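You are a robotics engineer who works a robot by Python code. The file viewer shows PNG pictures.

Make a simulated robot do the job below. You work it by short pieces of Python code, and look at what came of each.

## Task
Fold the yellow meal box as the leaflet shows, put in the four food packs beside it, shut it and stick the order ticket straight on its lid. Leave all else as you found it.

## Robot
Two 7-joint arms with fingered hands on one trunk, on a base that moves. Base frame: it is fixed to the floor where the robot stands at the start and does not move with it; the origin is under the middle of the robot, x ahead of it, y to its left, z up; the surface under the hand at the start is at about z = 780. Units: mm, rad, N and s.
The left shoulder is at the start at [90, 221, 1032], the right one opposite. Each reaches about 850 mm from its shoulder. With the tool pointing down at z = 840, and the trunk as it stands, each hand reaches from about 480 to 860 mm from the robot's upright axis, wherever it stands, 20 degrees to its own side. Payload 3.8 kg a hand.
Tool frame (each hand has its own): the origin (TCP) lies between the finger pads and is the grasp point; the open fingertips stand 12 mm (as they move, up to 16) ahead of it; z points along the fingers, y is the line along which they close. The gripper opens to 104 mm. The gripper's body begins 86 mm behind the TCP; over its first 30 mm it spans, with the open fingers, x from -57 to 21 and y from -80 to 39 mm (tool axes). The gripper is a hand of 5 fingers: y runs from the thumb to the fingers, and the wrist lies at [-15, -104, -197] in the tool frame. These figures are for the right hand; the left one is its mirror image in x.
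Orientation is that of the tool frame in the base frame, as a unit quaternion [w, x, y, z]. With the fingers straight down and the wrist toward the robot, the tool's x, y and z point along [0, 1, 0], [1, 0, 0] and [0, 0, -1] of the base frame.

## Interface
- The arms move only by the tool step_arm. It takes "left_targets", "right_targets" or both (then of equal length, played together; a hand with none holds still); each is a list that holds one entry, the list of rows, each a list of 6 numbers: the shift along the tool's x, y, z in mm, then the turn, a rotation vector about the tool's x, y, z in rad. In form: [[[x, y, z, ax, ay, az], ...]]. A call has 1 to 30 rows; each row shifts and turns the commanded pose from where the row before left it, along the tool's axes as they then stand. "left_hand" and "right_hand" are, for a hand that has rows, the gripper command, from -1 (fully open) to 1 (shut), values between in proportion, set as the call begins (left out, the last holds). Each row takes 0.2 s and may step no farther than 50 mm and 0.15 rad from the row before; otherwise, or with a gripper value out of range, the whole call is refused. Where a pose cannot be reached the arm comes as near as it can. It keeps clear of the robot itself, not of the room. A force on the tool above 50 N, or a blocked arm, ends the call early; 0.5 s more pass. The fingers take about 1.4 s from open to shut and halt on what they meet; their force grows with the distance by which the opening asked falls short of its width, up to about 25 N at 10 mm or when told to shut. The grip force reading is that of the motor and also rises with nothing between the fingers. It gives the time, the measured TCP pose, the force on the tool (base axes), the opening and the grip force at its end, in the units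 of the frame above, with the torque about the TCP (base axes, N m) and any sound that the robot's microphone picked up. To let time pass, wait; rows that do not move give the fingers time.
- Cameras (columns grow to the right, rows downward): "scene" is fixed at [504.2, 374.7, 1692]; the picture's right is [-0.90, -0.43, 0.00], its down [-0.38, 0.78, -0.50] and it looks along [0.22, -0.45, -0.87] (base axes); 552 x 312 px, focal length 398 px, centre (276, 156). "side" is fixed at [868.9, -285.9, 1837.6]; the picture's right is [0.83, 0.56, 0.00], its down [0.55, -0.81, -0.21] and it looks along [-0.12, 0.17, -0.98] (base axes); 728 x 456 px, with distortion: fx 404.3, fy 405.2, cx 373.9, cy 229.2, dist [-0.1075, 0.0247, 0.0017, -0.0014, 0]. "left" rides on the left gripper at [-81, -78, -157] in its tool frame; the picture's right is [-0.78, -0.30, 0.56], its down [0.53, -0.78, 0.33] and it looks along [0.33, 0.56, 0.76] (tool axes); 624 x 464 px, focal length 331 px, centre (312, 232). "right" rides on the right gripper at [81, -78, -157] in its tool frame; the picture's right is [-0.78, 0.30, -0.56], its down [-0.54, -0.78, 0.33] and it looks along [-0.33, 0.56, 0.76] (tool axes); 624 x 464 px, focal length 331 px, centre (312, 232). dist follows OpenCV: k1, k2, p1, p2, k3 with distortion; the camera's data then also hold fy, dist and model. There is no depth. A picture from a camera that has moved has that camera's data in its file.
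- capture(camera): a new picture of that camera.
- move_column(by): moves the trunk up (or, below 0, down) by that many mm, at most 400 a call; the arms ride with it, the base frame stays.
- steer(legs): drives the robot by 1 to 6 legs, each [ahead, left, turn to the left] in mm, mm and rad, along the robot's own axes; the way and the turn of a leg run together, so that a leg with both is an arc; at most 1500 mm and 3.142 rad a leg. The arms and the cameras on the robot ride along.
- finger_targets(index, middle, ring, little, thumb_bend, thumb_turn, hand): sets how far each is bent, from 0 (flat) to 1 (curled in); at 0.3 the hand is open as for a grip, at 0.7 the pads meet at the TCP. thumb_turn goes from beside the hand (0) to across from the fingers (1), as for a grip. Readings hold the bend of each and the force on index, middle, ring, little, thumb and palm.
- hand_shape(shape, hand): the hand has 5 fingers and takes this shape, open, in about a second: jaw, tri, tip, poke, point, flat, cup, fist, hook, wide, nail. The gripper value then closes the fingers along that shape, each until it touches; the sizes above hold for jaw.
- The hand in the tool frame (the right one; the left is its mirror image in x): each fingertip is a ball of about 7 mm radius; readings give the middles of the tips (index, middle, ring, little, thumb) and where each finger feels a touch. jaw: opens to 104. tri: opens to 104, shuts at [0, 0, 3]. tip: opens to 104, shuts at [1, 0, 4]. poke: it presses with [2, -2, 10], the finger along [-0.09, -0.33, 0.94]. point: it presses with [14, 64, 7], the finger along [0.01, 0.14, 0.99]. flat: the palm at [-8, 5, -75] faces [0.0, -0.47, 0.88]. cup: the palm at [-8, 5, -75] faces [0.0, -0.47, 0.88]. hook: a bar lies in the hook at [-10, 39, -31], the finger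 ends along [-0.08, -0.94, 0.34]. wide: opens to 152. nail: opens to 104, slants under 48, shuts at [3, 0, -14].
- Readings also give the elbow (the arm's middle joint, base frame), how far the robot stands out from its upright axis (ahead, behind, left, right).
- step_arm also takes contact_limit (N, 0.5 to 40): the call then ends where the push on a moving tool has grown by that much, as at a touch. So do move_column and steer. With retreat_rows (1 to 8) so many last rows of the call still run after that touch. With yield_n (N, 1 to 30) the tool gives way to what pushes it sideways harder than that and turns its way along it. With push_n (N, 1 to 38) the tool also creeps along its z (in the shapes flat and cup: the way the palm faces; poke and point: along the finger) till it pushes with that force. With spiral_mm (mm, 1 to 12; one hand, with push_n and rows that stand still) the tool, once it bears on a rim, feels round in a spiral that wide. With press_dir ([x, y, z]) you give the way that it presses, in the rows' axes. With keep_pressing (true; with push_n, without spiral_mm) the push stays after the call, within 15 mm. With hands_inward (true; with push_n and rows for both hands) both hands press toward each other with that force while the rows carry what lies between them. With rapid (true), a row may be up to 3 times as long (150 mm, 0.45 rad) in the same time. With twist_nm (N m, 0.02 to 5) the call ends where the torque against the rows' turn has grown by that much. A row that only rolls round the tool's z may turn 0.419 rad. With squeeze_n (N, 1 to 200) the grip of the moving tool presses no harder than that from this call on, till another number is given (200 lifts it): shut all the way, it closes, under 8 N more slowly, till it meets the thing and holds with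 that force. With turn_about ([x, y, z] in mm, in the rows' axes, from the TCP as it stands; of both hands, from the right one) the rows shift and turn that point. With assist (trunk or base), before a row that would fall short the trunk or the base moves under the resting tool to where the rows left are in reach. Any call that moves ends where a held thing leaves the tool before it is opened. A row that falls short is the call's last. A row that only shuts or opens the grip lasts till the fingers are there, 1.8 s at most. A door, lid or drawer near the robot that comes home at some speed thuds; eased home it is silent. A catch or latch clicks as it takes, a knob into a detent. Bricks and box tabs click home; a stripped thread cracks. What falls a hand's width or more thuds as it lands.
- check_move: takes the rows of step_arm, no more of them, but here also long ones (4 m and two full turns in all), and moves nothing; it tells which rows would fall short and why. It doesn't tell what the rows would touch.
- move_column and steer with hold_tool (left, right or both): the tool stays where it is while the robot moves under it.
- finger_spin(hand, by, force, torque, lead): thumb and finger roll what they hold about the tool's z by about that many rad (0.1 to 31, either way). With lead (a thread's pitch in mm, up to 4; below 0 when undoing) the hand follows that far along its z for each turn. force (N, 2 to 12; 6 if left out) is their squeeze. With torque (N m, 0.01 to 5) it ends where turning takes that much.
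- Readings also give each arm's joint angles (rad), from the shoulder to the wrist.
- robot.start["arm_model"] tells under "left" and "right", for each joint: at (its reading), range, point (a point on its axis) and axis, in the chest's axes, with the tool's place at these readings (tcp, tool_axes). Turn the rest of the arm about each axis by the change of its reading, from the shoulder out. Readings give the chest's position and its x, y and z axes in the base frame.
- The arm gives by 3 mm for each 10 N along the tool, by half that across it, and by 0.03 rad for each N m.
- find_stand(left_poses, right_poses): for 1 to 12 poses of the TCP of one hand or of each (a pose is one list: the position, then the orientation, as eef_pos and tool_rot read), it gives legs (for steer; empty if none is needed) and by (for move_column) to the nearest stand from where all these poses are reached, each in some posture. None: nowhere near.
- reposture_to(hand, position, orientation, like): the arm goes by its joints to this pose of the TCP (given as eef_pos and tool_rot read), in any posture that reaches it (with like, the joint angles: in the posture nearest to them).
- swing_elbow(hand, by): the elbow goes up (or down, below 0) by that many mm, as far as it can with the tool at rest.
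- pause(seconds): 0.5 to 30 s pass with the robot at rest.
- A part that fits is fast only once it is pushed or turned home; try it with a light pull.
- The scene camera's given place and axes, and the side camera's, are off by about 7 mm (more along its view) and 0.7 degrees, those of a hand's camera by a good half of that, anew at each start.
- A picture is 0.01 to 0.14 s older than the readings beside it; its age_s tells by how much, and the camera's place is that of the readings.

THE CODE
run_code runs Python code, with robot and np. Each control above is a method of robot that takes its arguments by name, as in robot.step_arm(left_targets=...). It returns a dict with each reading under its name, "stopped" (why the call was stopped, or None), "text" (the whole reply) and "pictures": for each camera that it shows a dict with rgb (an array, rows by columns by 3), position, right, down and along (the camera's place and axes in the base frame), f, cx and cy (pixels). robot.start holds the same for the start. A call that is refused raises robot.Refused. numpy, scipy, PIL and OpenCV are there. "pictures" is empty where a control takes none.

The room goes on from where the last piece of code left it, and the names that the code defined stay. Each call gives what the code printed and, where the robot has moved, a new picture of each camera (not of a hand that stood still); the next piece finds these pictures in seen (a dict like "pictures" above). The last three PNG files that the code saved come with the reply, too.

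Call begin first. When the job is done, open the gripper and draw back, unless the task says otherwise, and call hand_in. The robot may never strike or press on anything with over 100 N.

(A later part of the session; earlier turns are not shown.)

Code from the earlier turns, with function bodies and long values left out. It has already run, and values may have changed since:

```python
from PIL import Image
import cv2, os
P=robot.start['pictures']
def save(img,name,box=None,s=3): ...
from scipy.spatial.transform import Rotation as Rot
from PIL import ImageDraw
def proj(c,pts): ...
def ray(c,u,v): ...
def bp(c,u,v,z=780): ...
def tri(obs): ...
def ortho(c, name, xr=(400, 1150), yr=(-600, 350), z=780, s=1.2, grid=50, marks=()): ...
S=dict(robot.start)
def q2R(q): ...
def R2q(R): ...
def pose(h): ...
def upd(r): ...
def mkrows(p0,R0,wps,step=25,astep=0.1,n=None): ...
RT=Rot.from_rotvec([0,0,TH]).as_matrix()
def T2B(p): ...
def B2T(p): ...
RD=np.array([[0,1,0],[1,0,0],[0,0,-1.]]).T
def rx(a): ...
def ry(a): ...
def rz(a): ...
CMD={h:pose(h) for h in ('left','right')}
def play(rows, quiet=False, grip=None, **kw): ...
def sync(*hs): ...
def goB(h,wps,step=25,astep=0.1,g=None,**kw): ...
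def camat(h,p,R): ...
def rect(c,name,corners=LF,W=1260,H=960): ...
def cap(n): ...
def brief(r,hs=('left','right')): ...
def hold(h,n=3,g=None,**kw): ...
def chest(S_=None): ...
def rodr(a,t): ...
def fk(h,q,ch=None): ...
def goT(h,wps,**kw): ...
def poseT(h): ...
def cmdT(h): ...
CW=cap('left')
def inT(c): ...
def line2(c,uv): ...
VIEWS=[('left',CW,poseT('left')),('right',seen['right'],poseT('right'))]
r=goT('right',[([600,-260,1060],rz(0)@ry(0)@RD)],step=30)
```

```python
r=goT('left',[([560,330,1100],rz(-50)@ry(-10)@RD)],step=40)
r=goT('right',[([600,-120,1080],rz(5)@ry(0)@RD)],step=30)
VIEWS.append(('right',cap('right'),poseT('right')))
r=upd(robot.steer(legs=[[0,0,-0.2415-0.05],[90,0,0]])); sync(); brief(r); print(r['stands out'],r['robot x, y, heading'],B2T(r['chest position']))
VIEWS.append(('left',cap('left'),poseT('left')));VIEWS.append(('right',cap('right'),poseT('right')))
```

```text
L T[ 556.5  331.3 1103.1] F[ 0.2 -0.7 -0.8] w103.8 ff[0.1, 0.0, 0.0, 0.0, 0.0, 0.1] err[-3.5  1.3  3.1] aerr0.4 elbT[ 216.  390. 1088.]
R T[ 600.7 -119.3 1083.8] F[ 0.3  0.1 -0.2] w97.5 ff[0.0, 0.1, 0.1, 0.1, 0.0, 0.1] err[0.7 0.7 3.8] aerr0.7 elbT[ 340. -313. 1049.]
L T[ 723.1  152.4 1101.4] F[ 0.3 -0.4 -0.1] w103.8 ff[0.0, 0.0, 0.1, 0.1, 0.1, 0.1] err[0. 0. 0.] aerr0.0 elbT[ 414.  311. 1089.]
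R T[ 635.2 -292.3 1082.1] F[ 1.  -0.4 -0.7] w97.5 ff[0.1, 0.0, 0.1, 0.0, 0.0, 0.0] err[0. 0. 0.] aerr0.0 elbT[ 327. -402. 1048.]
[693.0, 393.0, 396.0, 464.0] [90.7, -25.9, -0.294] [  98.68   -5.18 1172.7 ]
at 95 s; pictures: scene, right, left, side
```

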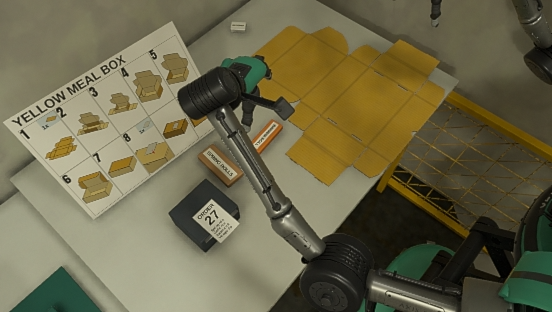

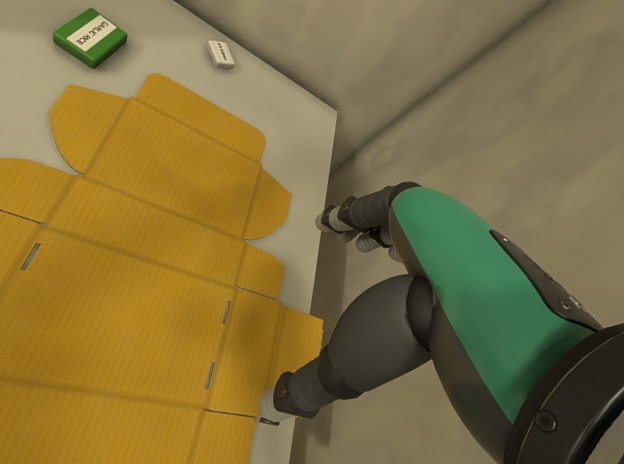

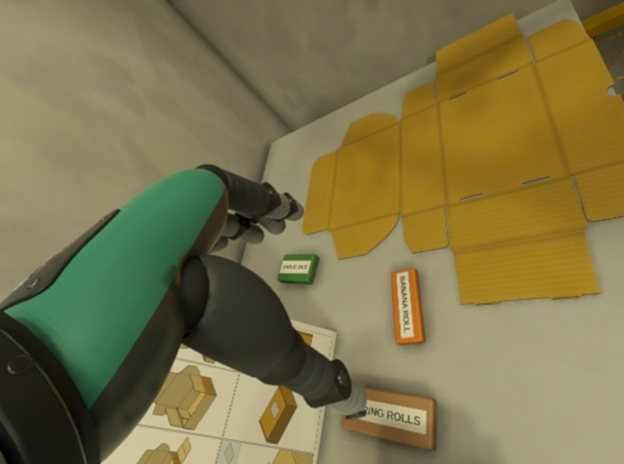

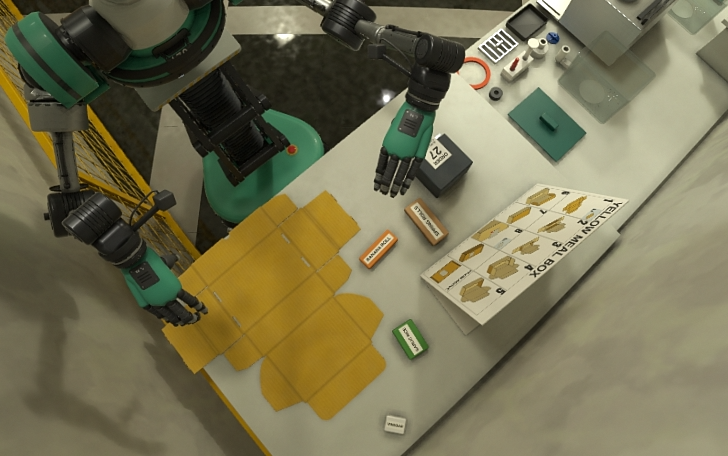

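```python
from scipy.optimize import least_squares
from scipy.ndimage import map_coordinates
ALLV=[(h,inT(c)) for h,c,_ in VIEWS]+[('left',inT(P['left'])),('side',inT(P['side'])),('scene',inT(P['scene']))]
def corr(c,x):
    # x: 3 shift in camera axes, 3 rot (deg) in camera axes
    M=np.c_[c['right'],c['down'],c['along']]; d=dict(c)
    U,_,Vt=np.linalg.svd(M); M=U@Vt
    d['position']=c['position']+M@x[:3]; M=M@Rot.from_rotvec(np.radians(x[3:6])).as_matrix()
    d['right'],d['down'],d['along']=M.T; return d
# segments on left half (a,b)->(a,b); yellow lies to the right when walking (seen from above)
SEG0=np.array([[-68,280,-60,280],[-20,280,20,280],[-74,210,-72,275],[72,275,74,210],[-138,191,-86,191],[86,191,134,191],[223,177,275,177],[281,171,300,117],[314,104,360,104],[382,85,382,2],[153,165,155,130]],float)
def segpts(par):
    out=[]
    for i,s in enumerate(SEG0):
        p,q=s[:2],s[2:]; t=(q-p)/np.linalg.norm(q-p); n=np.array([t[1],-t[0]])
        o,sl=par[2*i],par[2*i+1]
        k=max(3,int(np.linalg.norm(q-p)/7)); w=np.linspace(0,1,k)
        pts=p+w[:,None]*(q-p)+n*(o+sl*(w[:,None]-.5))
        for sg in (1,-1):
            out.append(np.c_[pts*[1,sg],np.tile(t*[1,sg],(k,1))])
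    return np.vstack(out)
NS=len(SEG0); CN=['left','right','side','scene']
def model(x):
    sp=segpts(x[28:]); c,s=np.cos(np.radians(x[2])),np.sin(np.radians(x[2])); M=np.array([[c,-s],[s,c]])
    return np.c_[sp[:,:2]@M.T+x[:2],np.full(len(sp),x[3])],np.c_[sp[:,2:]@M.T,np.zeros(len(sp))]
def camx(x,n): i=CN.index(n); return x[4+6*i:10+6*i]
def isy(px): return (px[...,2]<0.42*px[...,0])&(px[...,0]>80)&(px[...,1]>0.6*px[...,0])
def isg(px): return (px[...,2]>0.6*px[...,0])&(px[...,0]>95)&(px[...,1]<1.15*px[...,0])
def edges(c,pts,tg,rng):
    uv=proj(c,pts); t=proj(c,pts+tg)-uv; t/=np.linalg.norm(t,axis=1)[:,None]+1e-9; n=np.c_[t[:,1],-t[:,0]]
    im=c['rgb'].astype(float); H,W=im.shape[:2]; s=np.arange(-rng-3,rng+3.01,0.25); res=[]
    for i in range(len(pts)):
        q=uv[i]+s[:,None]*n[i]
        if q.min()<2 or q[:,0].max()>W-2 or q[:,1].max()>H-2: continue
        pr=np.stack([map_coordinates(im[...,k],[q[:,1]-.5,q[:,0]-.5],order=1) for k in range(3)],-1)
        f=pr[:,2]/(pr.sum(1)+1); g=np.abs(f[16:]-f[:-16]); j=np.argmax(g)+8
        if j<12 or j>len(s)-13: continue
        A,B=pr[j-12],pr[j+12]
        if not((isy(A) and isg(B)) or (isy(B) and isg(A))): continue
        fb=pr[j-12:j+13,2]-0.15*pr[j-12:j+13,0]; mid=(fb[0]+fb[-1])/2; k=np.where((fb[:-1]-mid)*(fb[1:]-mid)<=0)[0]
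        if len(k)==0: continue
        k=k[0]; ss=s[j-12+k]+0.25*(mid-fb[k])/(fb[k+1]-fb[k]+1e-9)
        res.append((i,*(uv[i]+ss*n[i]),*n[i]))
    return np.array(res).reshape(-1,5)
x=np.r_[650,-230,0,782,np.zeros(24),np.zeros(2*NS)]
sig=np.r_[50,50,5,10,np.tile([3,3,3,.3,.3,.3],2),np.tile([5,5,9,.5,.5,.5],2),np.tile([8,2],NS)]; x0=x.copy()
for it,rng in enumerate([8,6,3,2]):
    pts,tg=model(x); E=[edges(corr(c,camx(x,n)),pts,tg,rng) for n,c in ALLV]
    def res(x,sep=False):
        pts,_=model(x); o=[]
        for (n,c),e in zip(ALLV,E):
            if len(e)==0: o.append(np.zeros(0)); continue
            o.append(((proj(corr(c,camx(x,n)),pts[e[:,0].astype(int)])-e[:,1:3])*e[:,3:5]).sum(1))
        return o if sep else np.r_[np.concatenate(o)/1.0,(x-x0)/sig]
    x=least_squares(res,x,loss='soft_l1').x
    print(it,[(len(o),round(float(np.std(o)),2)) for o in res(x,True) if len(o)])
print(x[:4]);print(x[4:28].reshape(4,6));print(x[28:].reshape(-1,2).T)
XC=x.copy()
```

```text
0 [(133, 0.4), (92, 0.61), (110, 0.29), (94, 0.53), (134, 0.5), (98, 0.24), (100, 1.16), (89, 0.51), (140, 0.31), (91, 0.8), (2, 0.01), (138, 0.16), (131, 0.46)]
1 [(135, 0.41), (92, 0.56), (110, 0.2), (95, 0.46), (134, 0.46), (99, 0.26), (100, 0.3), (89, 0.4), (140, 0.3), (92, 0.3), (4, 0.32), (139, 0.13), (139, 0.19)]
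2 [(136, 0.41), (92, 0.56), (110, 0.2), (95, 0.45), (134, 0.46), (99, 0.26), (100, 0.31), (90, 0.4), (140, 0.31), (92, 0.31), (5, 0.15), (139, 0.14), (138, 0.16)]
3 [(135, 0.37), (93, 0.55), (110, 0.2), (95, 0.45), (134, 0.22), (100, 0.25), (100, 0.31), (90, 0.4), (140, 0.3), (92, 0.31), (5, 0.13), (140, 0.14), (139, 0.19)]
[ 647.29 -226.16   -0.53  777.97]
[[ 1.33  1.62  0.26 -0.07  0.55  0.35]
 [-3.28 -4.62 -3.6  -0.19  0.02  0.33]
 [ 0.52 -0.44 -0.41  0.07  0.    0.28]
 [ 7.08 -0.65 -9.97  0.07 -0.38 -0.72]]
[[-5.62 -5.31 -3.92 -0.77 -4.61 -4.68 -4.29 -3.23 -3.81 -1.57  1.8 ]
 [-0.25 -0.3   0.39 -0.19  0.48 -0.2  -0.49 -0.22  0.42 -0.14 -0.23]]
at 95 s; pictures: none, as the robot has not moved
```

```python
def cal(n,c): return corr(inT(c),camx(XC,n))
def C(n): return cal(n,cap(n))
r=goT('right',[([680,-230,1000],RD)],step=30)
r=goT('left',[([680,40,1060],rz(-85)@ry(-30)@RD)],step=40)
def shape(h,s,wait=0.6):
    r=upd(robot.hand_shape(shape=s,hand=h)); r=upd(robot.pause(seconds=max(.5,wait))); return r
def fing(h,wait=1.0,**kw):
    r=upd(robot.finger_targets(hand=h,**kw))
    if wait: r=upd(robot.pause(seconds=wait))
    print(h,r[h+'_bend'],r[h+'_fingertips']); return r
def sideview(c,h='right',xs=0,name=None,s=2.2):
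    # warp picture onto the tool's y-z plane
    p,R=poseT(h); Y=-130+(np.arange(int(270*s))+.5)/s; Z=-200+(np.arange(int(240*s))+.5)/s
    pts=p+R[:,0]*xs+Y[None,:,None]*R[:,1]+Z[:,None,None]*R[:,2]
    uv=(proj(c,pts)-.5).astype(np.float32)
    im=Image.fromarray(cv2.remap(c['rgb'].astype(np.uint8),uv[...,0],uv[...,1],cv2.INTER_CUBIC)); d=ImageDraw.Draw(im,'RGBA')
    for y in range(-120,140,20): d.line([((y+130)*s,0),((y+130)*s,999)],fill=(0,255,255,60)); d.text(((y+130)*s,0),str(y),fill=(255,0,0))
    for z in range(-200,40,20): d.line([(0,(z+200)*s),(999,(z+200)*s)],fill=(0,255,255,60)); d.text((0,(z+200)*s),str(z),fill=(255,0,0))
    for t in S[h+'_fingertips']: d.ellipse([(t[1]+130-7)*s,(t[2]+200-7)*s,(t[1]+130+7)*s,(t[2]+200+7)*s],outline=(255,0,0))
    return np.array(im)
ims=[]
shape('right','jaw',1); ims.append(sideview(C('left'),xs=6))
shape('right','point',1.5); ims.append(sideview(C('left'),xs=10)); print(S['right_fingertips'])
fing('right',index=0,wait=1.5); ims.append(sideview(C('left'),xs=10))
shape('right','flat',1.5); ims.append(sideview(C('left'),xs=10)); print(S['right_fingertips'],S['right_bend'])
Image.fromarray(np.vstack([np.hstack(ims[:2]),np.hstack(ims[2:])])).save('a.png')
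```

```text
R T[ 679.3 -232.1 1002.8] F[0.1 0.2 1. ] w97.5 ff[0.0, 0.0, 0.0, 0.1, 0.0, 0.0] err[-0.7 -2.1  2.8] aerr0.4 elbT[ 331. -373. 1017.]
L T[ 677.8   43.1 1058.9] F[ 0.4 -0.5  0.1] w103.8 ff[0.1, 0.1, 0.0, 0.1, 0.0, 0.0] err[-2.2  3.1 -1.1] aerr0.3 elbT[ 393.  270. 1017.]
[[12.7, 62.9, 0.4], [-10.2, -6.9, -57.3], [-25.0, -8.9, -62.9], [-36.4, -10.2, -67.1], [17.1, 31.1, -26.4]]
right [0.0, 1.0, 1.0, 1.0, 0.99, 0.88] [[11.4, 96.6, -24.1], [-10.2, -6.9, -57.3], [-25.0, -8.9, -62.9], [-36.4, -10.2, -67.1], [17.1, 31.1, -26.4]]
[[11.5, 96.7, -24.8], [-11.9, 105.4, -19.1], [-33.2, 97.3, -23.1], [-54.4, 75.4, -36.1], [39.8, 55.1, -46.8]] [0.0, 0.01, 0.0, 0.0, 0.7, 0.0]
at 112 s; pictures: scene, right, left, side, a.png
```

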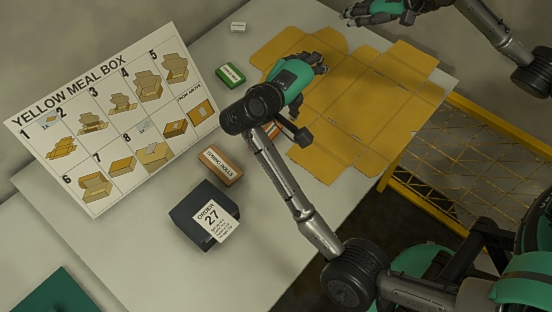

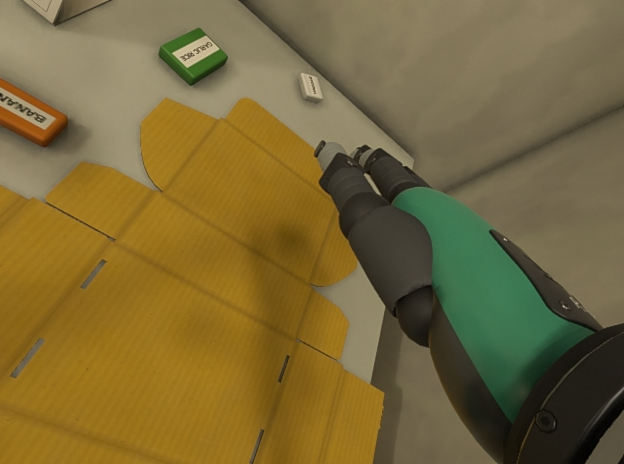

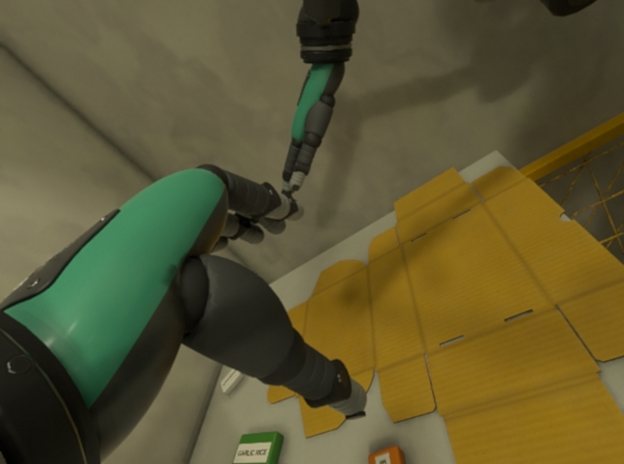

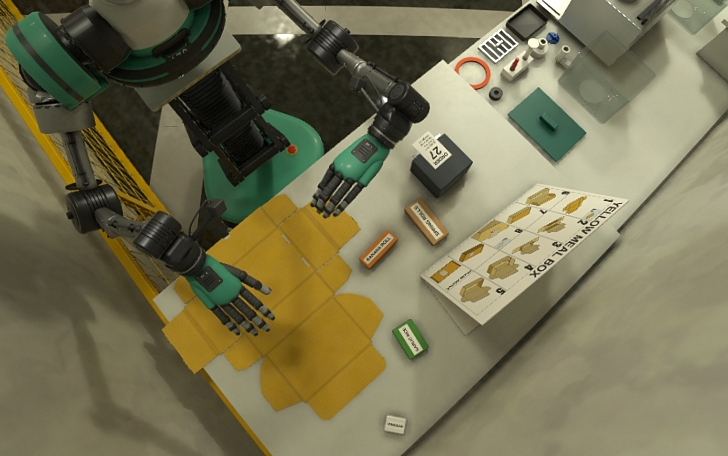

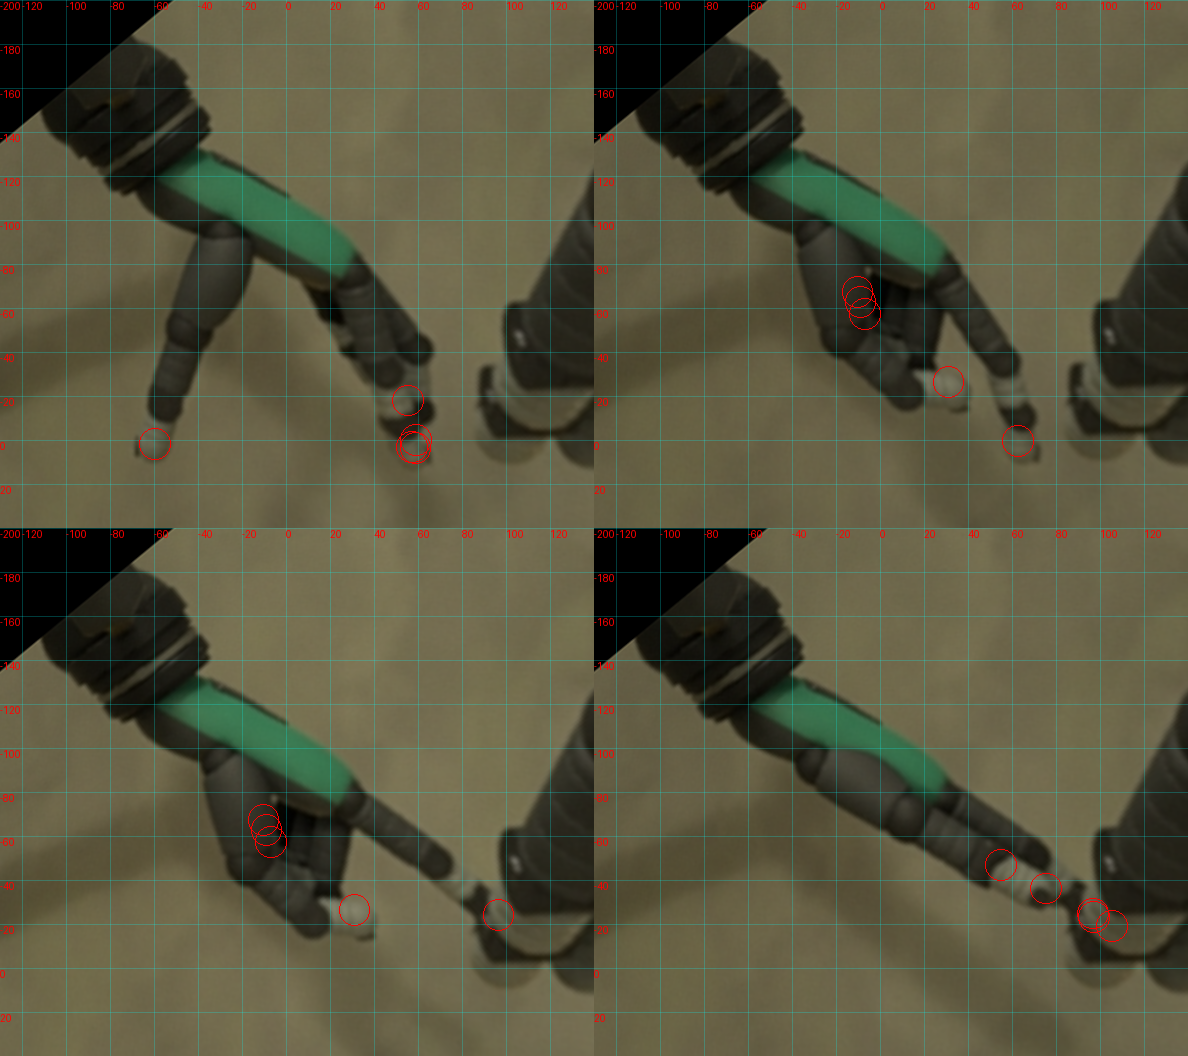

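```python
def tips(h):
    p,R=poseT(h); return p+np.array(S[h+'_fingertips'])@R.T
def OR(yaw=0,pitch=0,roll=0): return rz(yaw)@ry(pitch)@rx(roll)@RD
def mv(h,d,step=20,**kw):
    p,R=cmdT(h); return goT(h,[(p+np.array(d,float),R)],step=step,**kw)
def chk(h,wps,fromp=None):
    p,R=fromp or CMD[h]
    r=robot.check_move(**{h+'_targets':[mkrows(p,R,[(T2B(a),RT@b) for a,b in wps],step=150,astep=0.6)]}); print(h,r['text'].split('\n'+h+' fingertips')[0])
r=goT('right',[([590,-330,1020],OR(0,-5))],step=30)
shape('right','point',0.5); fing('right',index=0,wait=0.5)
r=goT('left',[([660,-150,900],OR(-70,-5)),([660,-205,815],OR(-70,0))],step=25)
print(tips('left'))
r=mv('left',[0,0,-35],step=3,contact_limit=3)
print(tips('left')); r=upd(robot.pause(seconds=0.5)); brief(r,['left']); print(tips('left'))
```

```text
R T[ 588.8 -333.8 1021.7] F[-0.1  0.4  0.2] w95.9 ff[0.0, 0.1, 0.0, 0.1, 0.1, 0.0] err[-1.2 -3.8  1.7] aerr0.3 elbT[ 227. -454. 1006.]
right [0.01, 1.0, 1.0, 1.0, 0.99, 0.87] [[10.8, 92.6, -21.3], [-10.8, -7.3, -57.5], [-25.3, -10.0, -63.4], [-37.0, -9.5, -67.4], [18.1, 30.8, -26.8]]
L T[ 658.8 -204.8  814.6] F[0.7 0.2 0.8] w103.8 ff[0.1, 0.0, 0.0, 0.0, 0.1, 0.0] err[-1.2  0.2 -0.4] aerr0.3 elbT[ 397.  126. 1042.]
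[[ 672.43 -261.12  812.12]
 [ 688.96 -256.57  810.82]
 [ 704.73 -251.65  814.82]
 [ 718.81 -244.12  833.51]
 [ 638.45 -148.9   812.38]]
L T[ 658.9 -204.9  793.9] F[0.1 1.5 1.4] w103.6 ff[0.1, 1.2, 0.0, 0.0, 0.1, 0.0] err[0. 0. 0.] aerr0.0 elbT[ 405.  123. 1059.]
  STOP: stopped in row 9 (left hand): the force on the tool changed by as much as was asked; the commanded pose now lies on the row's line, as far along as the tool got {'left_touch': [None, [9.6, 61.3, 12.5], None, None, None], 'stopped in row 9 (left hand)': "the force on the tool changed by as much as was asked; the commanded pose now lies on the row's line, as far along as the tool got"}
[[ 672.43 -261.23  791.65]
 [ 688.98 -256.72  790.32]
 [ 704.76 -251.82  794.29]
 [ 718.87 -244.23  812.94]
 [ 638.68 -148.94  791.45]]
L T[ 659.  -205.   793.9] F[-0.4  0.4  1. ] w103.6 ff[0.0, 1.4, 0.0, 0.1, 0.0, 0.0] err[ 0.  -0.1  0. ] aerr0.0 elbT[ 406.  122. 1057.]
  STOP: None {'left_mean force': [-0.06, 0.33, 1.38], 'left_touch': [None, [8.8, 62.4, 12.0], None, None, None], 'right_mean force': [0.07, 0.24, 0.06]}
[[ 672.46 -261.33  791.65]
 [ 689.   -256.82  790.32]
 [ 704.78 -251.91  794.29]
 [ 718.89 -244.32  812.94]
 [ 638.7  -149.04  791.45]]
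at 123 s; pictures: scene, right, left, side
```

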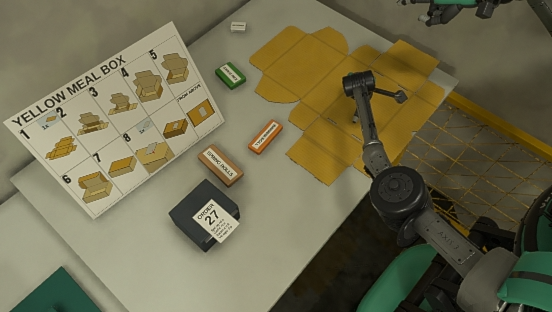

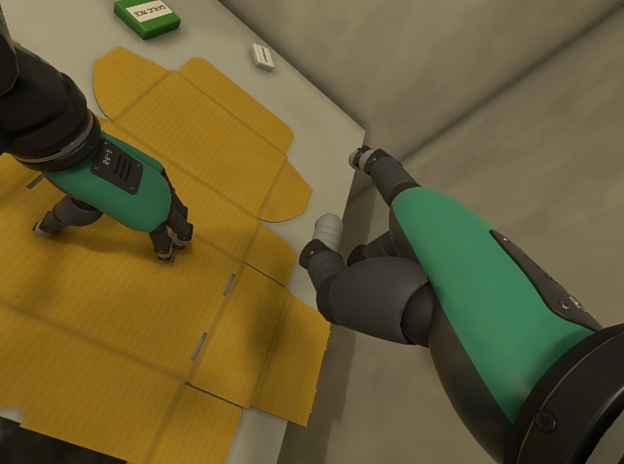

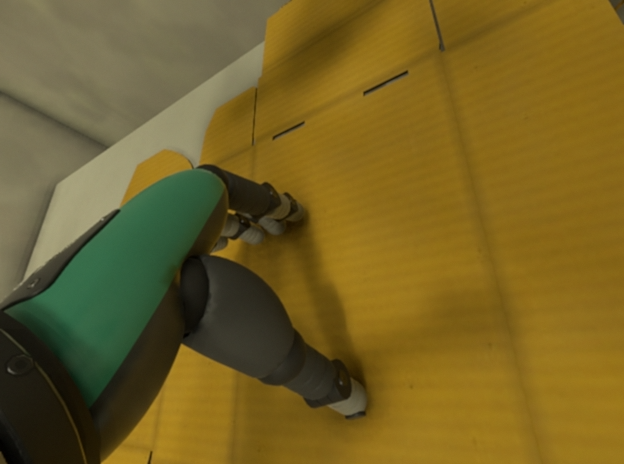

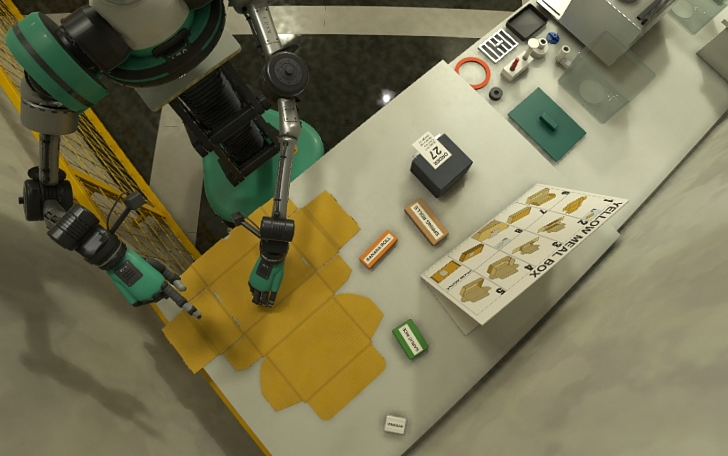

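```python
ALLV.append(('right',inT(seen['right'])))
x=XC.copy(); x0[3]=781.3; sig[3]=0.05; x[3]=781.3
for it,rng in enumerate([4,2]):
    pts,tg=model(x); E=[edges(corr(c,camx(x,n)),pts,tg,rng) for n,c in ALLV]
    x=least_squares(res,x,loss='soft_l1').x
    print(it,[(len(o),round(float(np.std(o)),2)) for o in res(x,True) if len(o)])
print(x[:4]);print(x[4:28].reshape(4,6));print(x[28:].reshape(-1,2).T)
XC=x.copy()
c=cal('left',seen['left']); 
ortho(c,'a.png',xr=(480,760),yr=(-460,-90),z=781.7,s=3.2,grid=20)
for i in range(3):
    r=mv('left',[0,0,-1.2],quiet=True); r=upd(robot.pause(seconds=0.5)); print(r['left_mean force'],r['left_finger forces'],r.get('left_touch'))
```

```text
0 [(136, 0.38), (91, 0.53), (108, 0.24), (95, 0.5), (135, 0.44), (99, 0.25), (100, 0.37), (89, 0.41), (139, 0.26), (92, 0.33), (5, 0.88), (140, 0.14), (137, 0.16), (90, 0.23)]
1 [(135, 0.33), (92, 0.6), (110, 0.23), (95, 0.5), (134, 0.19), (100, 0.26), (100, 0.37), (90, 0.41), (141, 0.25), (91, 0.31), (5, 0.86), (140, 0.14), (138, 0.16), (90, 0.23)]
[ 647.01 -226.64   -0.56  781.29]
[[  0.04  -0.61  -0.15  -0.04   0.53   0.38]
 [ -0.8   -4.39  -4.87  -0.12  -0.     0.41]
 [ -0.05  -0.51  -1.69   0.06  -0.01   0.31]
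 [  7.82  -2.49 -10.32   0.1   -0.38  -0.68]]
[[-4.94 -4.85 -3.43 -0.91 -4.15 -4.22 -3.97 -2.95 -3.58 -1.29  1.8 ]
 [-0.12 -0.51  0.38 -0.13  0.29 -0.26 -0.43 -0.23  0.34 -0.16 -0.21]]
[-0.58, 0.71, 2.39] [0.0, 2.6, 0.0, 0.1, 0.1, 0.0] [None, [9.3, 61.9, 10.9], None, None, None]
[-0.52, 2.25, 5.03] [0.1, 5.6, 0.1, 0.0, 0.1, 0.1] [None, [8.6, 61.1, 11.9], None, None, None]
[0.11, 1.57, 5.21] [0.0, 5.2, 0.0, 0.0, 0.2, 0.0] [None, [8.4, 63.3, 11.0], None, None, None]
at 126 s; pictures: scene, side, a.png
```

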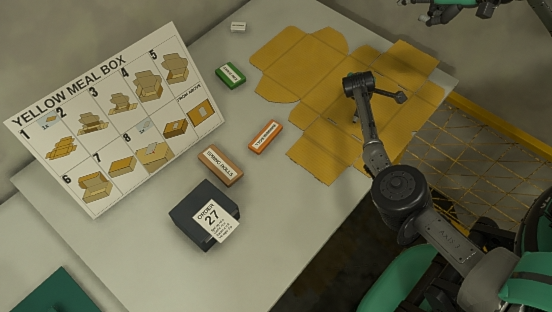

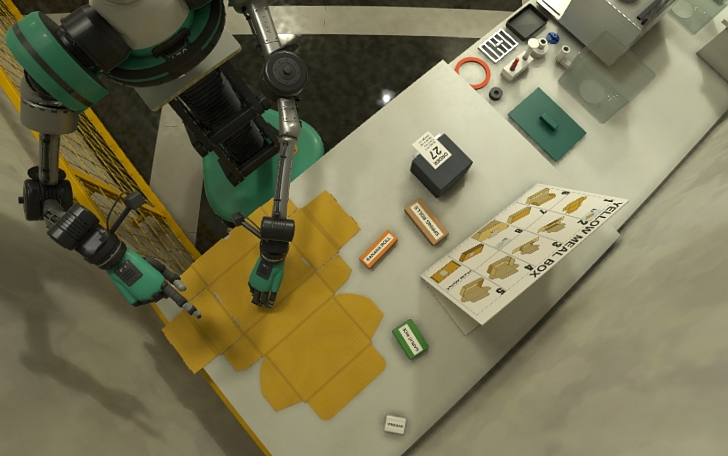

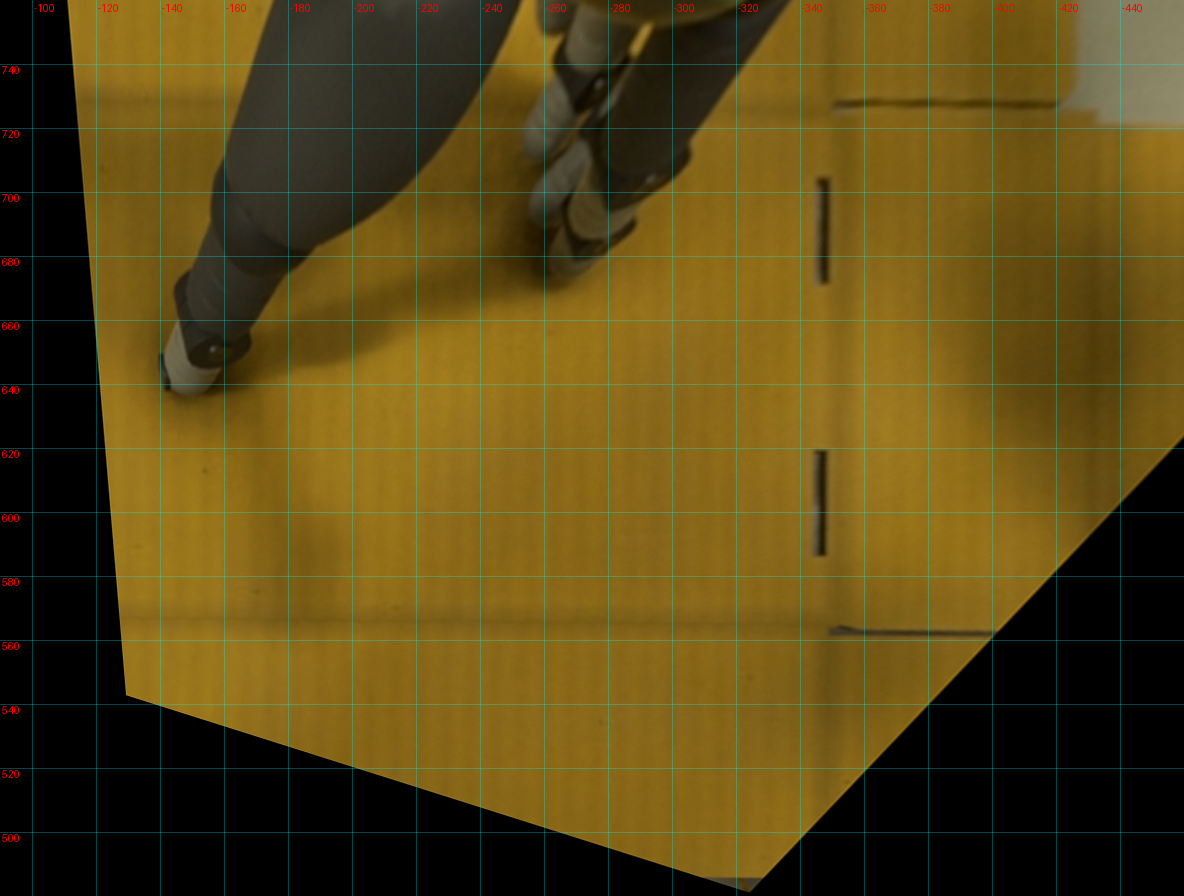

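```python
def feel(h,t=0.5):
    r=upd(robot.pause(seconds=t)); print(h,'F',B2T(r[h+'_mean force']).round(1),'ff',r[h+'_finger forces'],'touch',r.get(h+'_touch')); return r
def fitflat(cams,x0_,rng=5,idx=None):
    xx=XC.copy(); xx[:3]=x0_
    for rg in (rng,2):
        pts,tg=model(xx); E_=[edges(c,pts,tg,rg) for c in cams]
        def rs(p):
            y=xx.copy(); y[:3]=p; pts,_=model(y)
            return np.concatenate([((proj(c,pts[e[:,0].astype(int)])-e[:,1:3])*e[:,3:5]).sum(1) for c,e in zip(cams,E_) if len(e)])
        xx[:3]=least_squares(rs,xx[:3],loss='soft_l1').x
    print('blank',xx[:3],'n',[len(e) for e in E_],'rms',rs(xx[:3]).std().round(2)); return xx[:3]
p,R=cmdT('left'); r=goT('left',[(p+[0,0,-1.0],OR(-70,-2))]); feel('left'); print(tips('left'))
r=mv('left',[-15,0,0],step=3); feel('left')
BP=fitflat([C('side'),C('right')],XC[:3]+[-8,0,0],8)
```

```text
L T[ 658.6 -206.9  792.2] F[0.2 0.6 3.8] w104.1 ff[0.0, 2.1, 0.0, 0.0, 3.0, 0.1] err[-0.3 -2.   2.9] aerr0.3 elbT[ 406.  129. 1055.]
  STOP: None {'left_touch': [None, [8.0, 62.8, 12.1], None, None, [0.9, -60.2, 8.5]]}
left F [0.2 0.  4.3] ff [0.1, 1.7, 0.1, 0.0, 2.7, 0.1] touch [None, [7.8, 63.0, 11.8], None, None, [0.6, -60.5, 8.2]]
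[[ 672.53 -263.2   791.34]
 [ 690.14 -259.49  790.46]
 [ 704.7  -253.34  794.18]
 [ 718.47 -245.15  812.83]
 [ 638.38 -150.76  789.58]]
L T[ 645.1 -205.6  791.7] F[3.7 0.5 7.8] w95.9 ff[0.1, 2.5, 0.0, 0.1, 4.7, 0.0] err[ 1.2 -0.8  2.4] aerr0.4 elbT[ 414.  147. 1060.]
  STOP: None {'left_touch': [None, [8.8, 62.3, 11.6], None, None, [-2.9, -62.8, 7.9]]}
left F [2.2 1.4 7.1] ff [0.0, 1.4, 0.0, 0.0, 5.2, 0.0] touch [None, [8.7, 63.4, 11.2], None, None, [-3.1, -63.6, 7.2]]
blank [ 643.89 -226.97   -0.19] n [128, 98] rms 0.19
at 131 s; pictures: scene, left, side
```

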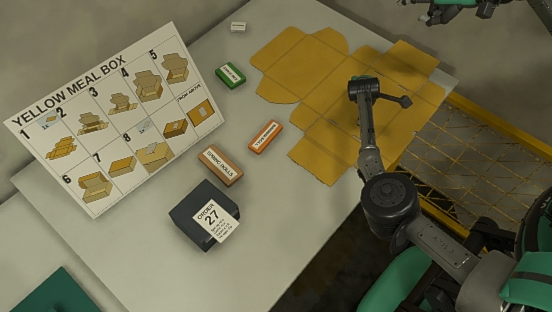

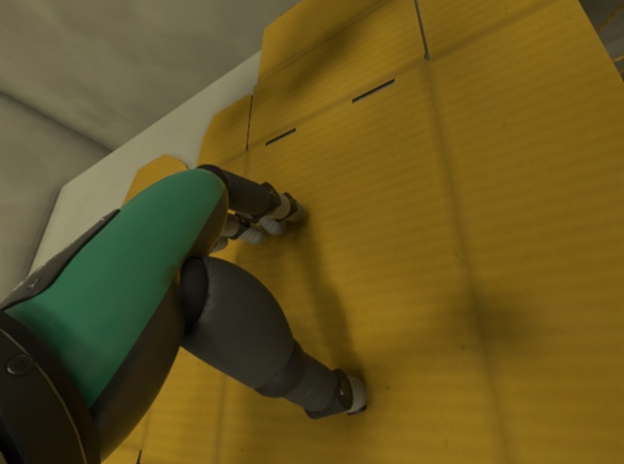

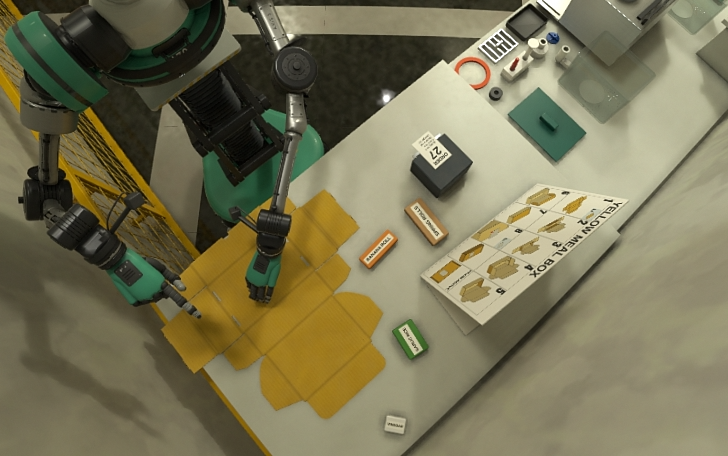

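```python
def brief(r,hs=('left','right')):
    for h in hs:
        if h+'_eef_pos' in r:
            print(f"{h[0].upper()} T{B2T(r[h+'_eef_pos']).round(1)} F{B2T(r[h+'_contact_force']).round(1)} ff{r[h+'_finger forces']} err{B2T(np.array(r[h+'_eef_pos'])-CMD[h][0]).round(1)} ae{np.degrees(Rot.from_matrix(q2R(r[h+'_tool_rot'])@CMD[h][1].T).magnitude()):.1f} elb{B2T(r[h+'_elbow']).round()}", r.get(h+'_touch',''))
    ex={k:v for k,v in r.items() if k not in robot.start and 'joints allow' not in k and '_touch' not in k and not k.startswith('stopped') and 'mean force' not in k}
    if r.get('stopped') or ex: print('  STOP:',(r.get('stopped') or '')[:160],ex)
def at(off,pos,R): return (np.asarray(pos,float)-R@np.asarray(off,float),R)
r=mv('left',[0,0,50])
shape('left','flat',1.0)
fing('left',index=0.22,middle=0.25,ring=0.25,little=0.2,wait=1.5)
F=np.array(S['left_fingertips'])
for pit in (-10,-15,-20):
  for rol in (0,5,10,-5): print(pit,rol,(F@OR(-70,pit,rol).T)[:,2].round(1))
```

```text
L T[ 643.6 -204.4  838.7] F[ 0.2  0.5 -0.2] ff[0.0, 0.0, 0.0, 0.0, 0.0, 0.1] err[-0.4  0.5 -0.6] ae0.5 elb[ 420.  165. 1078.] 
left [0.22, 0.25, 0.25, 0.21, 0.33, 0.11] [[-6.7, 70.5, -2.5], [11.4, 68.1, 3.6], [27.5, 67.6, -1.9], [50.2, 64.0, -24.4], [-41.4, 57.1, -46.9]]
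-10 0 [14.7  8.3 13.6 35.1 56.1]
-10 5 [14.1  9.3 16.  39.4 52.4]
-10 10 [13.5 10.3 18.3 43.4 48.3]
-10 -5 [15.3  7.3 11.2 30.7 59.5]
-15 0 [20.7 14.1 19.3 40.1 60.1]
-15 5 [20.1 15.1 21.6 44.3 56.4]
-15 10 [19.5 16.1 23.9 48.2 52.4]
-15 -5 [21.2 13.2 17.  35.8 63.4]
-20 0 [26.5 19.9 24.9 44.8 63.6]
-20 5 [25.9 20.9 27.2 48.8 60. ]
-20 10 [25.3 21.8 29.4 52.7 56.2]
-20 -5 [27.  19.  22.6 40.6 66.8]
at 139 s; pictures: scene, left, side
```

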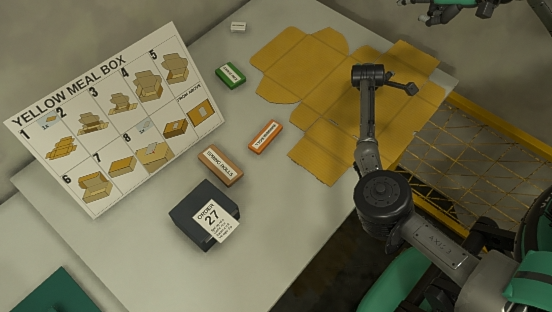

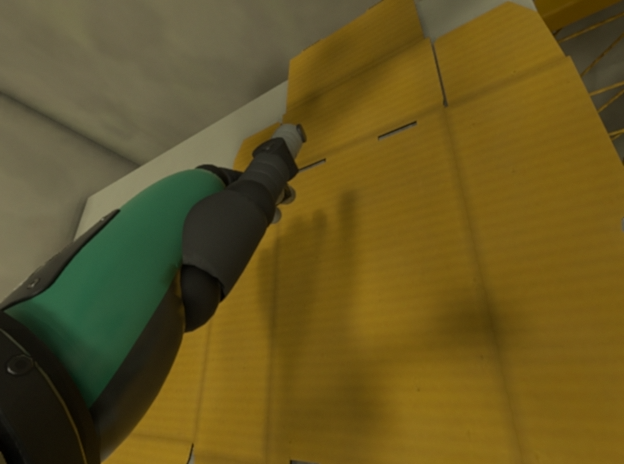

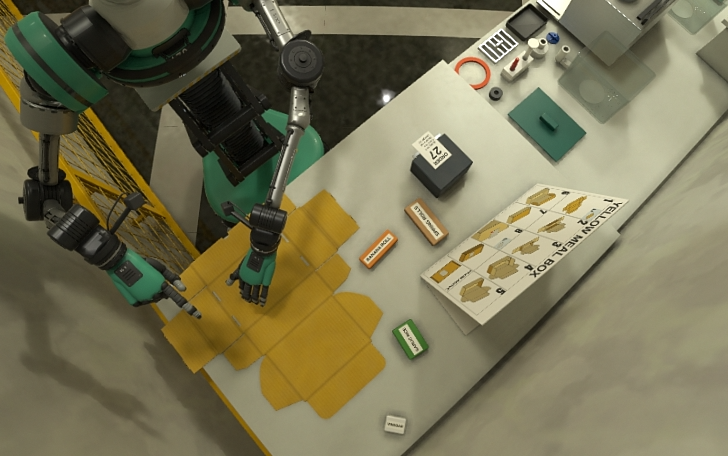

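```python
fing('left',index=0.25,middle=0.21,ring=0.25,wait=1.0)
F=np.array(S['left_fingertips']); RH=OR(-70,-17,0); print((F@RH.T)[:,2])
r=goT('left',[at(F[1],[690,-226,800],RH)])
def press(h,N=5,maxd=25,step=3,dirn=(0,0,-1)):
    d=np.array(dirn,float)
    r=mv(h,d*maxd,step=step,contact_limit=min(N,3),quiet=True)
    for i in range(8):
        r=upd(robot.pause(seconds=0.5)); f=-B2T(r[h+'_mean force'])@d
        if f>N*0.8: break
        mv(h,d*float(np.clip((N-f)*0.5,0.5,2)),quiet=True)
    print(h,'pressing',B2T(r[h+'_mean force']).round(1),r[h+'_finger forces'],r.get(h+'_touch')); print(tips(h).round(1).tolist())
press('left',5)
r=mv('left',[-20,0,0],step=3); feel('left')
BP=fitflat([C('side'),C('right')],BP+[-14,0,0],8)
```

```text
left [0.25, 0.21, 0.25, 0.21, 0.33, 0.12] [[-7.4, 65.2, 0.5], [10.8, 75.6, 0.7], [27.5, 67.6, -1.9], [50.2, 64.0, -24.4], [-41.4, 57.1, -46.9]]
[18.58 21.43 21.58 42.05 61.55]
L T[ 654.6 -161.3  779.1] F[0.2 0.3 0.1] ff[0.0, 0.0, 0.1, 0.1, 0.0, 0.0] err[-0.5  0.2  0.5] ae0.6 elb[ 397.  225. 1015.] 
L T[ 654.2 -162.2  770.3] F[-0.1 -0.1  2.1] ff[2.7, 0.0, 0.0, 0.0, 0.0, 0.1] err[0. 0. 0.] ae0.0 elb[ 394.  221. 1010.] [[-6.1, 63.4, 4.8], None, None, None, None]
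  STOP: stopped in row 6 (left hand): the force on the tool changed by as much as was asked; the commanded pose now lies on the row's line, as far along as the tool got {}
left pressing [ 0.6 -1.2  4.1] [2.4, 1.1, 0.1, 0.0, 0.0, 0.0] [[-7.1, 65.4, 4.0], [10.3, 72.3, 7.2], None, None, None]
[[670.3, -224.8, 789.1], [689.7, -225.3, 789.3], [702.7, -211.4, 789.8], [720.3, -195.8, 810.6], [629.7, -215.4, 829.6]]
L T[ 634.6 -162.1  767. ] F[1.6 0.3 3.5] ff[0.4, 2.0, 0.7, 0.1, 0.0, 0.1] err[ 0.4  0.1 -1. ] ae0.2 elb[ 390.  237. 1004.] [[-8.0, 69.3, 4.5], [11.9, 75.1, 6.1], [29.5, 65.8, 3.4], None, None]
left F [ 1.7 -1.2  4.3] ff [3.3, 2.4, 0.1, 0.0, 0.1, 0.0] touch [[-5.5, 62.8, 4.6], [9.6, 70.0, 7.0], None, None, None]
blank [ 634.74 -226.84   -0.21] n [117, 100] rms 0.23
at 150 s; pictures: scene, left, side
```

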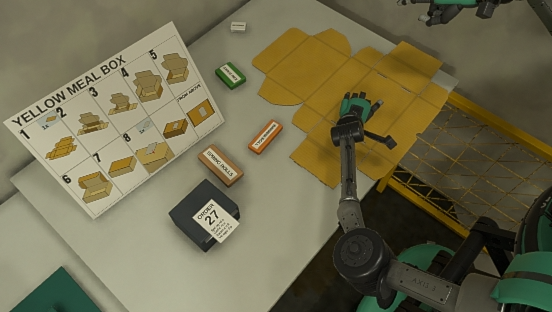

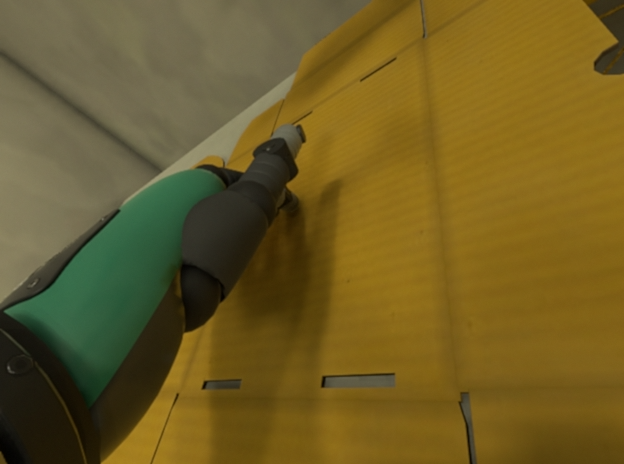

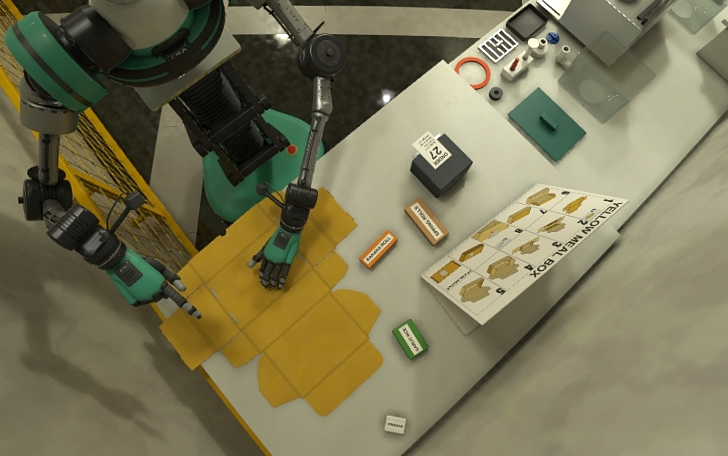

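```python
print(S['left_fingertips'])
r=mv('left',[-28,0,0],step=3); feel('left'); print(S['left_fingertips'])
BP=fitflat([C('side'),C('right')],BP+[-26,0,0],8)
ortho(C('side'),'a.png',xr=(400,1050),yr=(-560,160),z=781,s=1.4);
```

```text
[[-5.8, 65.2, -0.6], [9.8, 71.7, 1.6], [26.6, 63.7, -1.0], [50.2, 64.0, -24.4], [-41.4, 57.1, -46.9]]
L T[ 607.5 -163.5  768.7] F[2.2 1.5 4.5] ff[3.6, 0.1, 0.1, 0.0, 0.1, 0.1] err[ 1.3 -1.3  0.7] ae0.5 elb[ 385.  255. 1002.] [[-6.7, 63.6, 4.7], None, None, None, None]
left F [1.1 0.5 3. ] ff [1.0, 2.6, 0.1, 0.0, 0.1, 0.1] touch [[-6.4, 67.5, 3.8], [11.0, 73.3, 6.6], None, None, None]
[[-7.8, 69.6, -2.0], [11.0, 74.5, 2.0], [28.2, 66.3, -2.7], [50.2, 64.0, -24.4], [-41.4, 57.1, -46.9]]
blank [ 619.4  -227.91    0.03] n [117, 96] rms 0.3
at 153 s; pictures: scene, left, side, a.png
```

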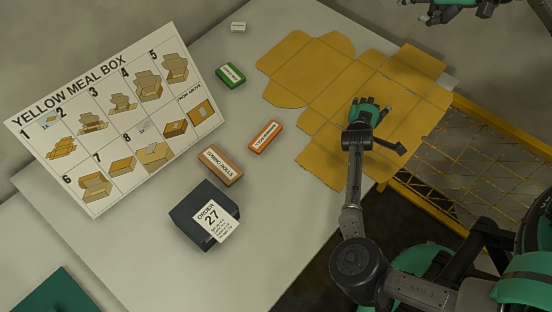

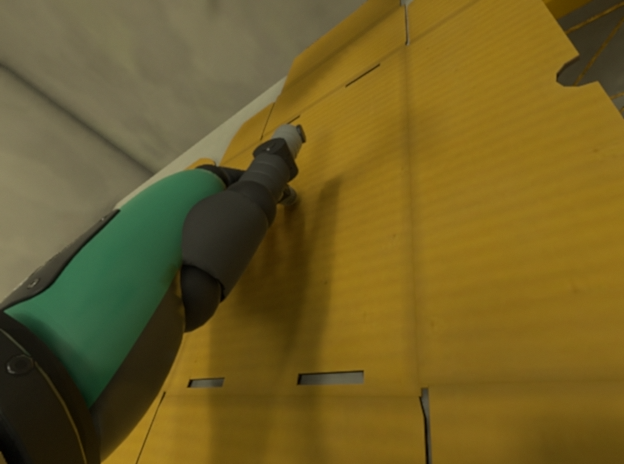

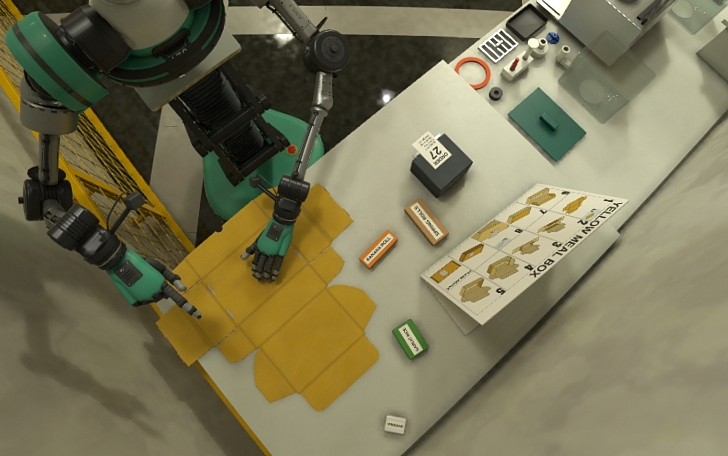

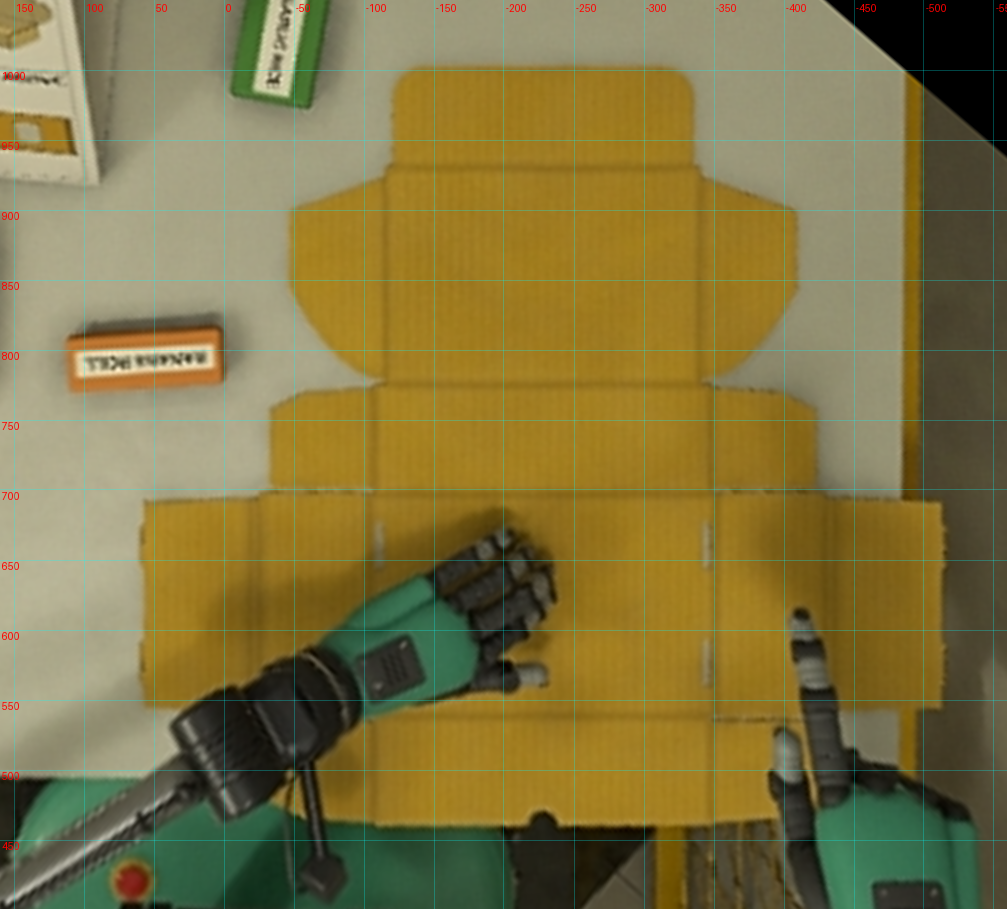

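```python
r=mv('left',[0,0,15],quiet=True)
F=np.array(S['left_fingertips']); RH=OR(-80,-17,0)
r=goT('left',[at(F[1],[668,-222,798],RH)])
press('left',6)
IDX=np.array([11.2,96,-24.]); print(S['right_fingertips'][0])
RF=OR(-10,-14)
w=[at(IDX,[560,-290,930],RF),at(IDX,[440,-265,860],RF),at(IDX,[440,-265,768],RF)]
chk('right',w)
def safe(h,wps,step=25,chunk=3,lim=-505,**kw):
    rows=mkrows(*CMD[h],[(T2B(p),RT@R) for p,R in wps],step,0.1)
    for i in range(0,len(rows),chunk):
        r=play({h:rows[i:i+chunk]},quiet=True,**kw)
        if r['stopped']: return r
        if B2T(S['right_elbow'])[1]<lim-35: print('ELBOW near wall'); brief(r,[h]); return None
        if B2T(S['right_elbow'])[1]<lim+30:
            r2=upd(robot.swing_elbow(hand='right',by=-40)); print('swing',B2T(r2['right_elbow']).round())
    brief(r,[h]); return r
r=safe('right',w[:2]); print(S['right_joint angles'],tips('right')[0])
```

```text
L T[ 645.2 -155.8  776.9] F[ 1.1 -0.6  0.2] ff[0.1, 0.0, 0.0, 0.0, 0.1, 0.1] err[-0.5 -0.3 -2.3] ae0.6 elb[ 393.  215. 1011.] 
L T[ 644.9 -157.3  768.7] F[ 0.1 -0.7  0.1] ff[0.0, 0.1, 0.1, 0.0, 0.1, 0.1] err[0. 0. 0.] ae0.0 elb[ 392.  214. 1006.] 
  STOP: stopped in row 5 (left hand): the force on the tool changed by as much as was asked; the commanded pose now lies on the row's line, as far along as the tool got {}
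left pressing [-0.1  0.6  4.9] [5.3, 0.1, 0.1, 0.0, 0.1, 0.0] [[-5.2, 63.4, 4.8], None, None, None, None]
[[649.0, -219.4, 786.6], [667.7, -227.7, 789.5], [683.5, -216.6, 789.6], [703.4, -202.4, 809.9], [611.1, -205.3, 830.0]]
[11.9, 96.4, -25.1]
right right hand would fall short: row 2, 3, 4 (row 2: joint 4 at its end (1 is at the shoulder); short by 43.0 mm and 0.052 rad; another posture of the arm reaches the last pose; with assist the robot looks for a place from which the rows are in reach)
R T[ 495.  -297.5  906.2] F[-0.9 -0.2 -0.7] ff[0.1, 0.1, 0.0, 0.0, 0.0, 0.1] err[142.9 -36.6  92.7] ae2.8 elb[  76. -426.  959.] 
  STOP:  {'right hand out of reach, approached as far as the arm can': 'row 1 (row 1: joint 4 at its end (1 is at the shoulder); short by 24.0 mm and 0.0 rad)'}
[-0.202, 0.744, 0.119, 2.51, 0.332, -1.312, 0.613] [ 584.82 -297.73  950.84]
at 164 s; pictures: scene, right, left, side
```

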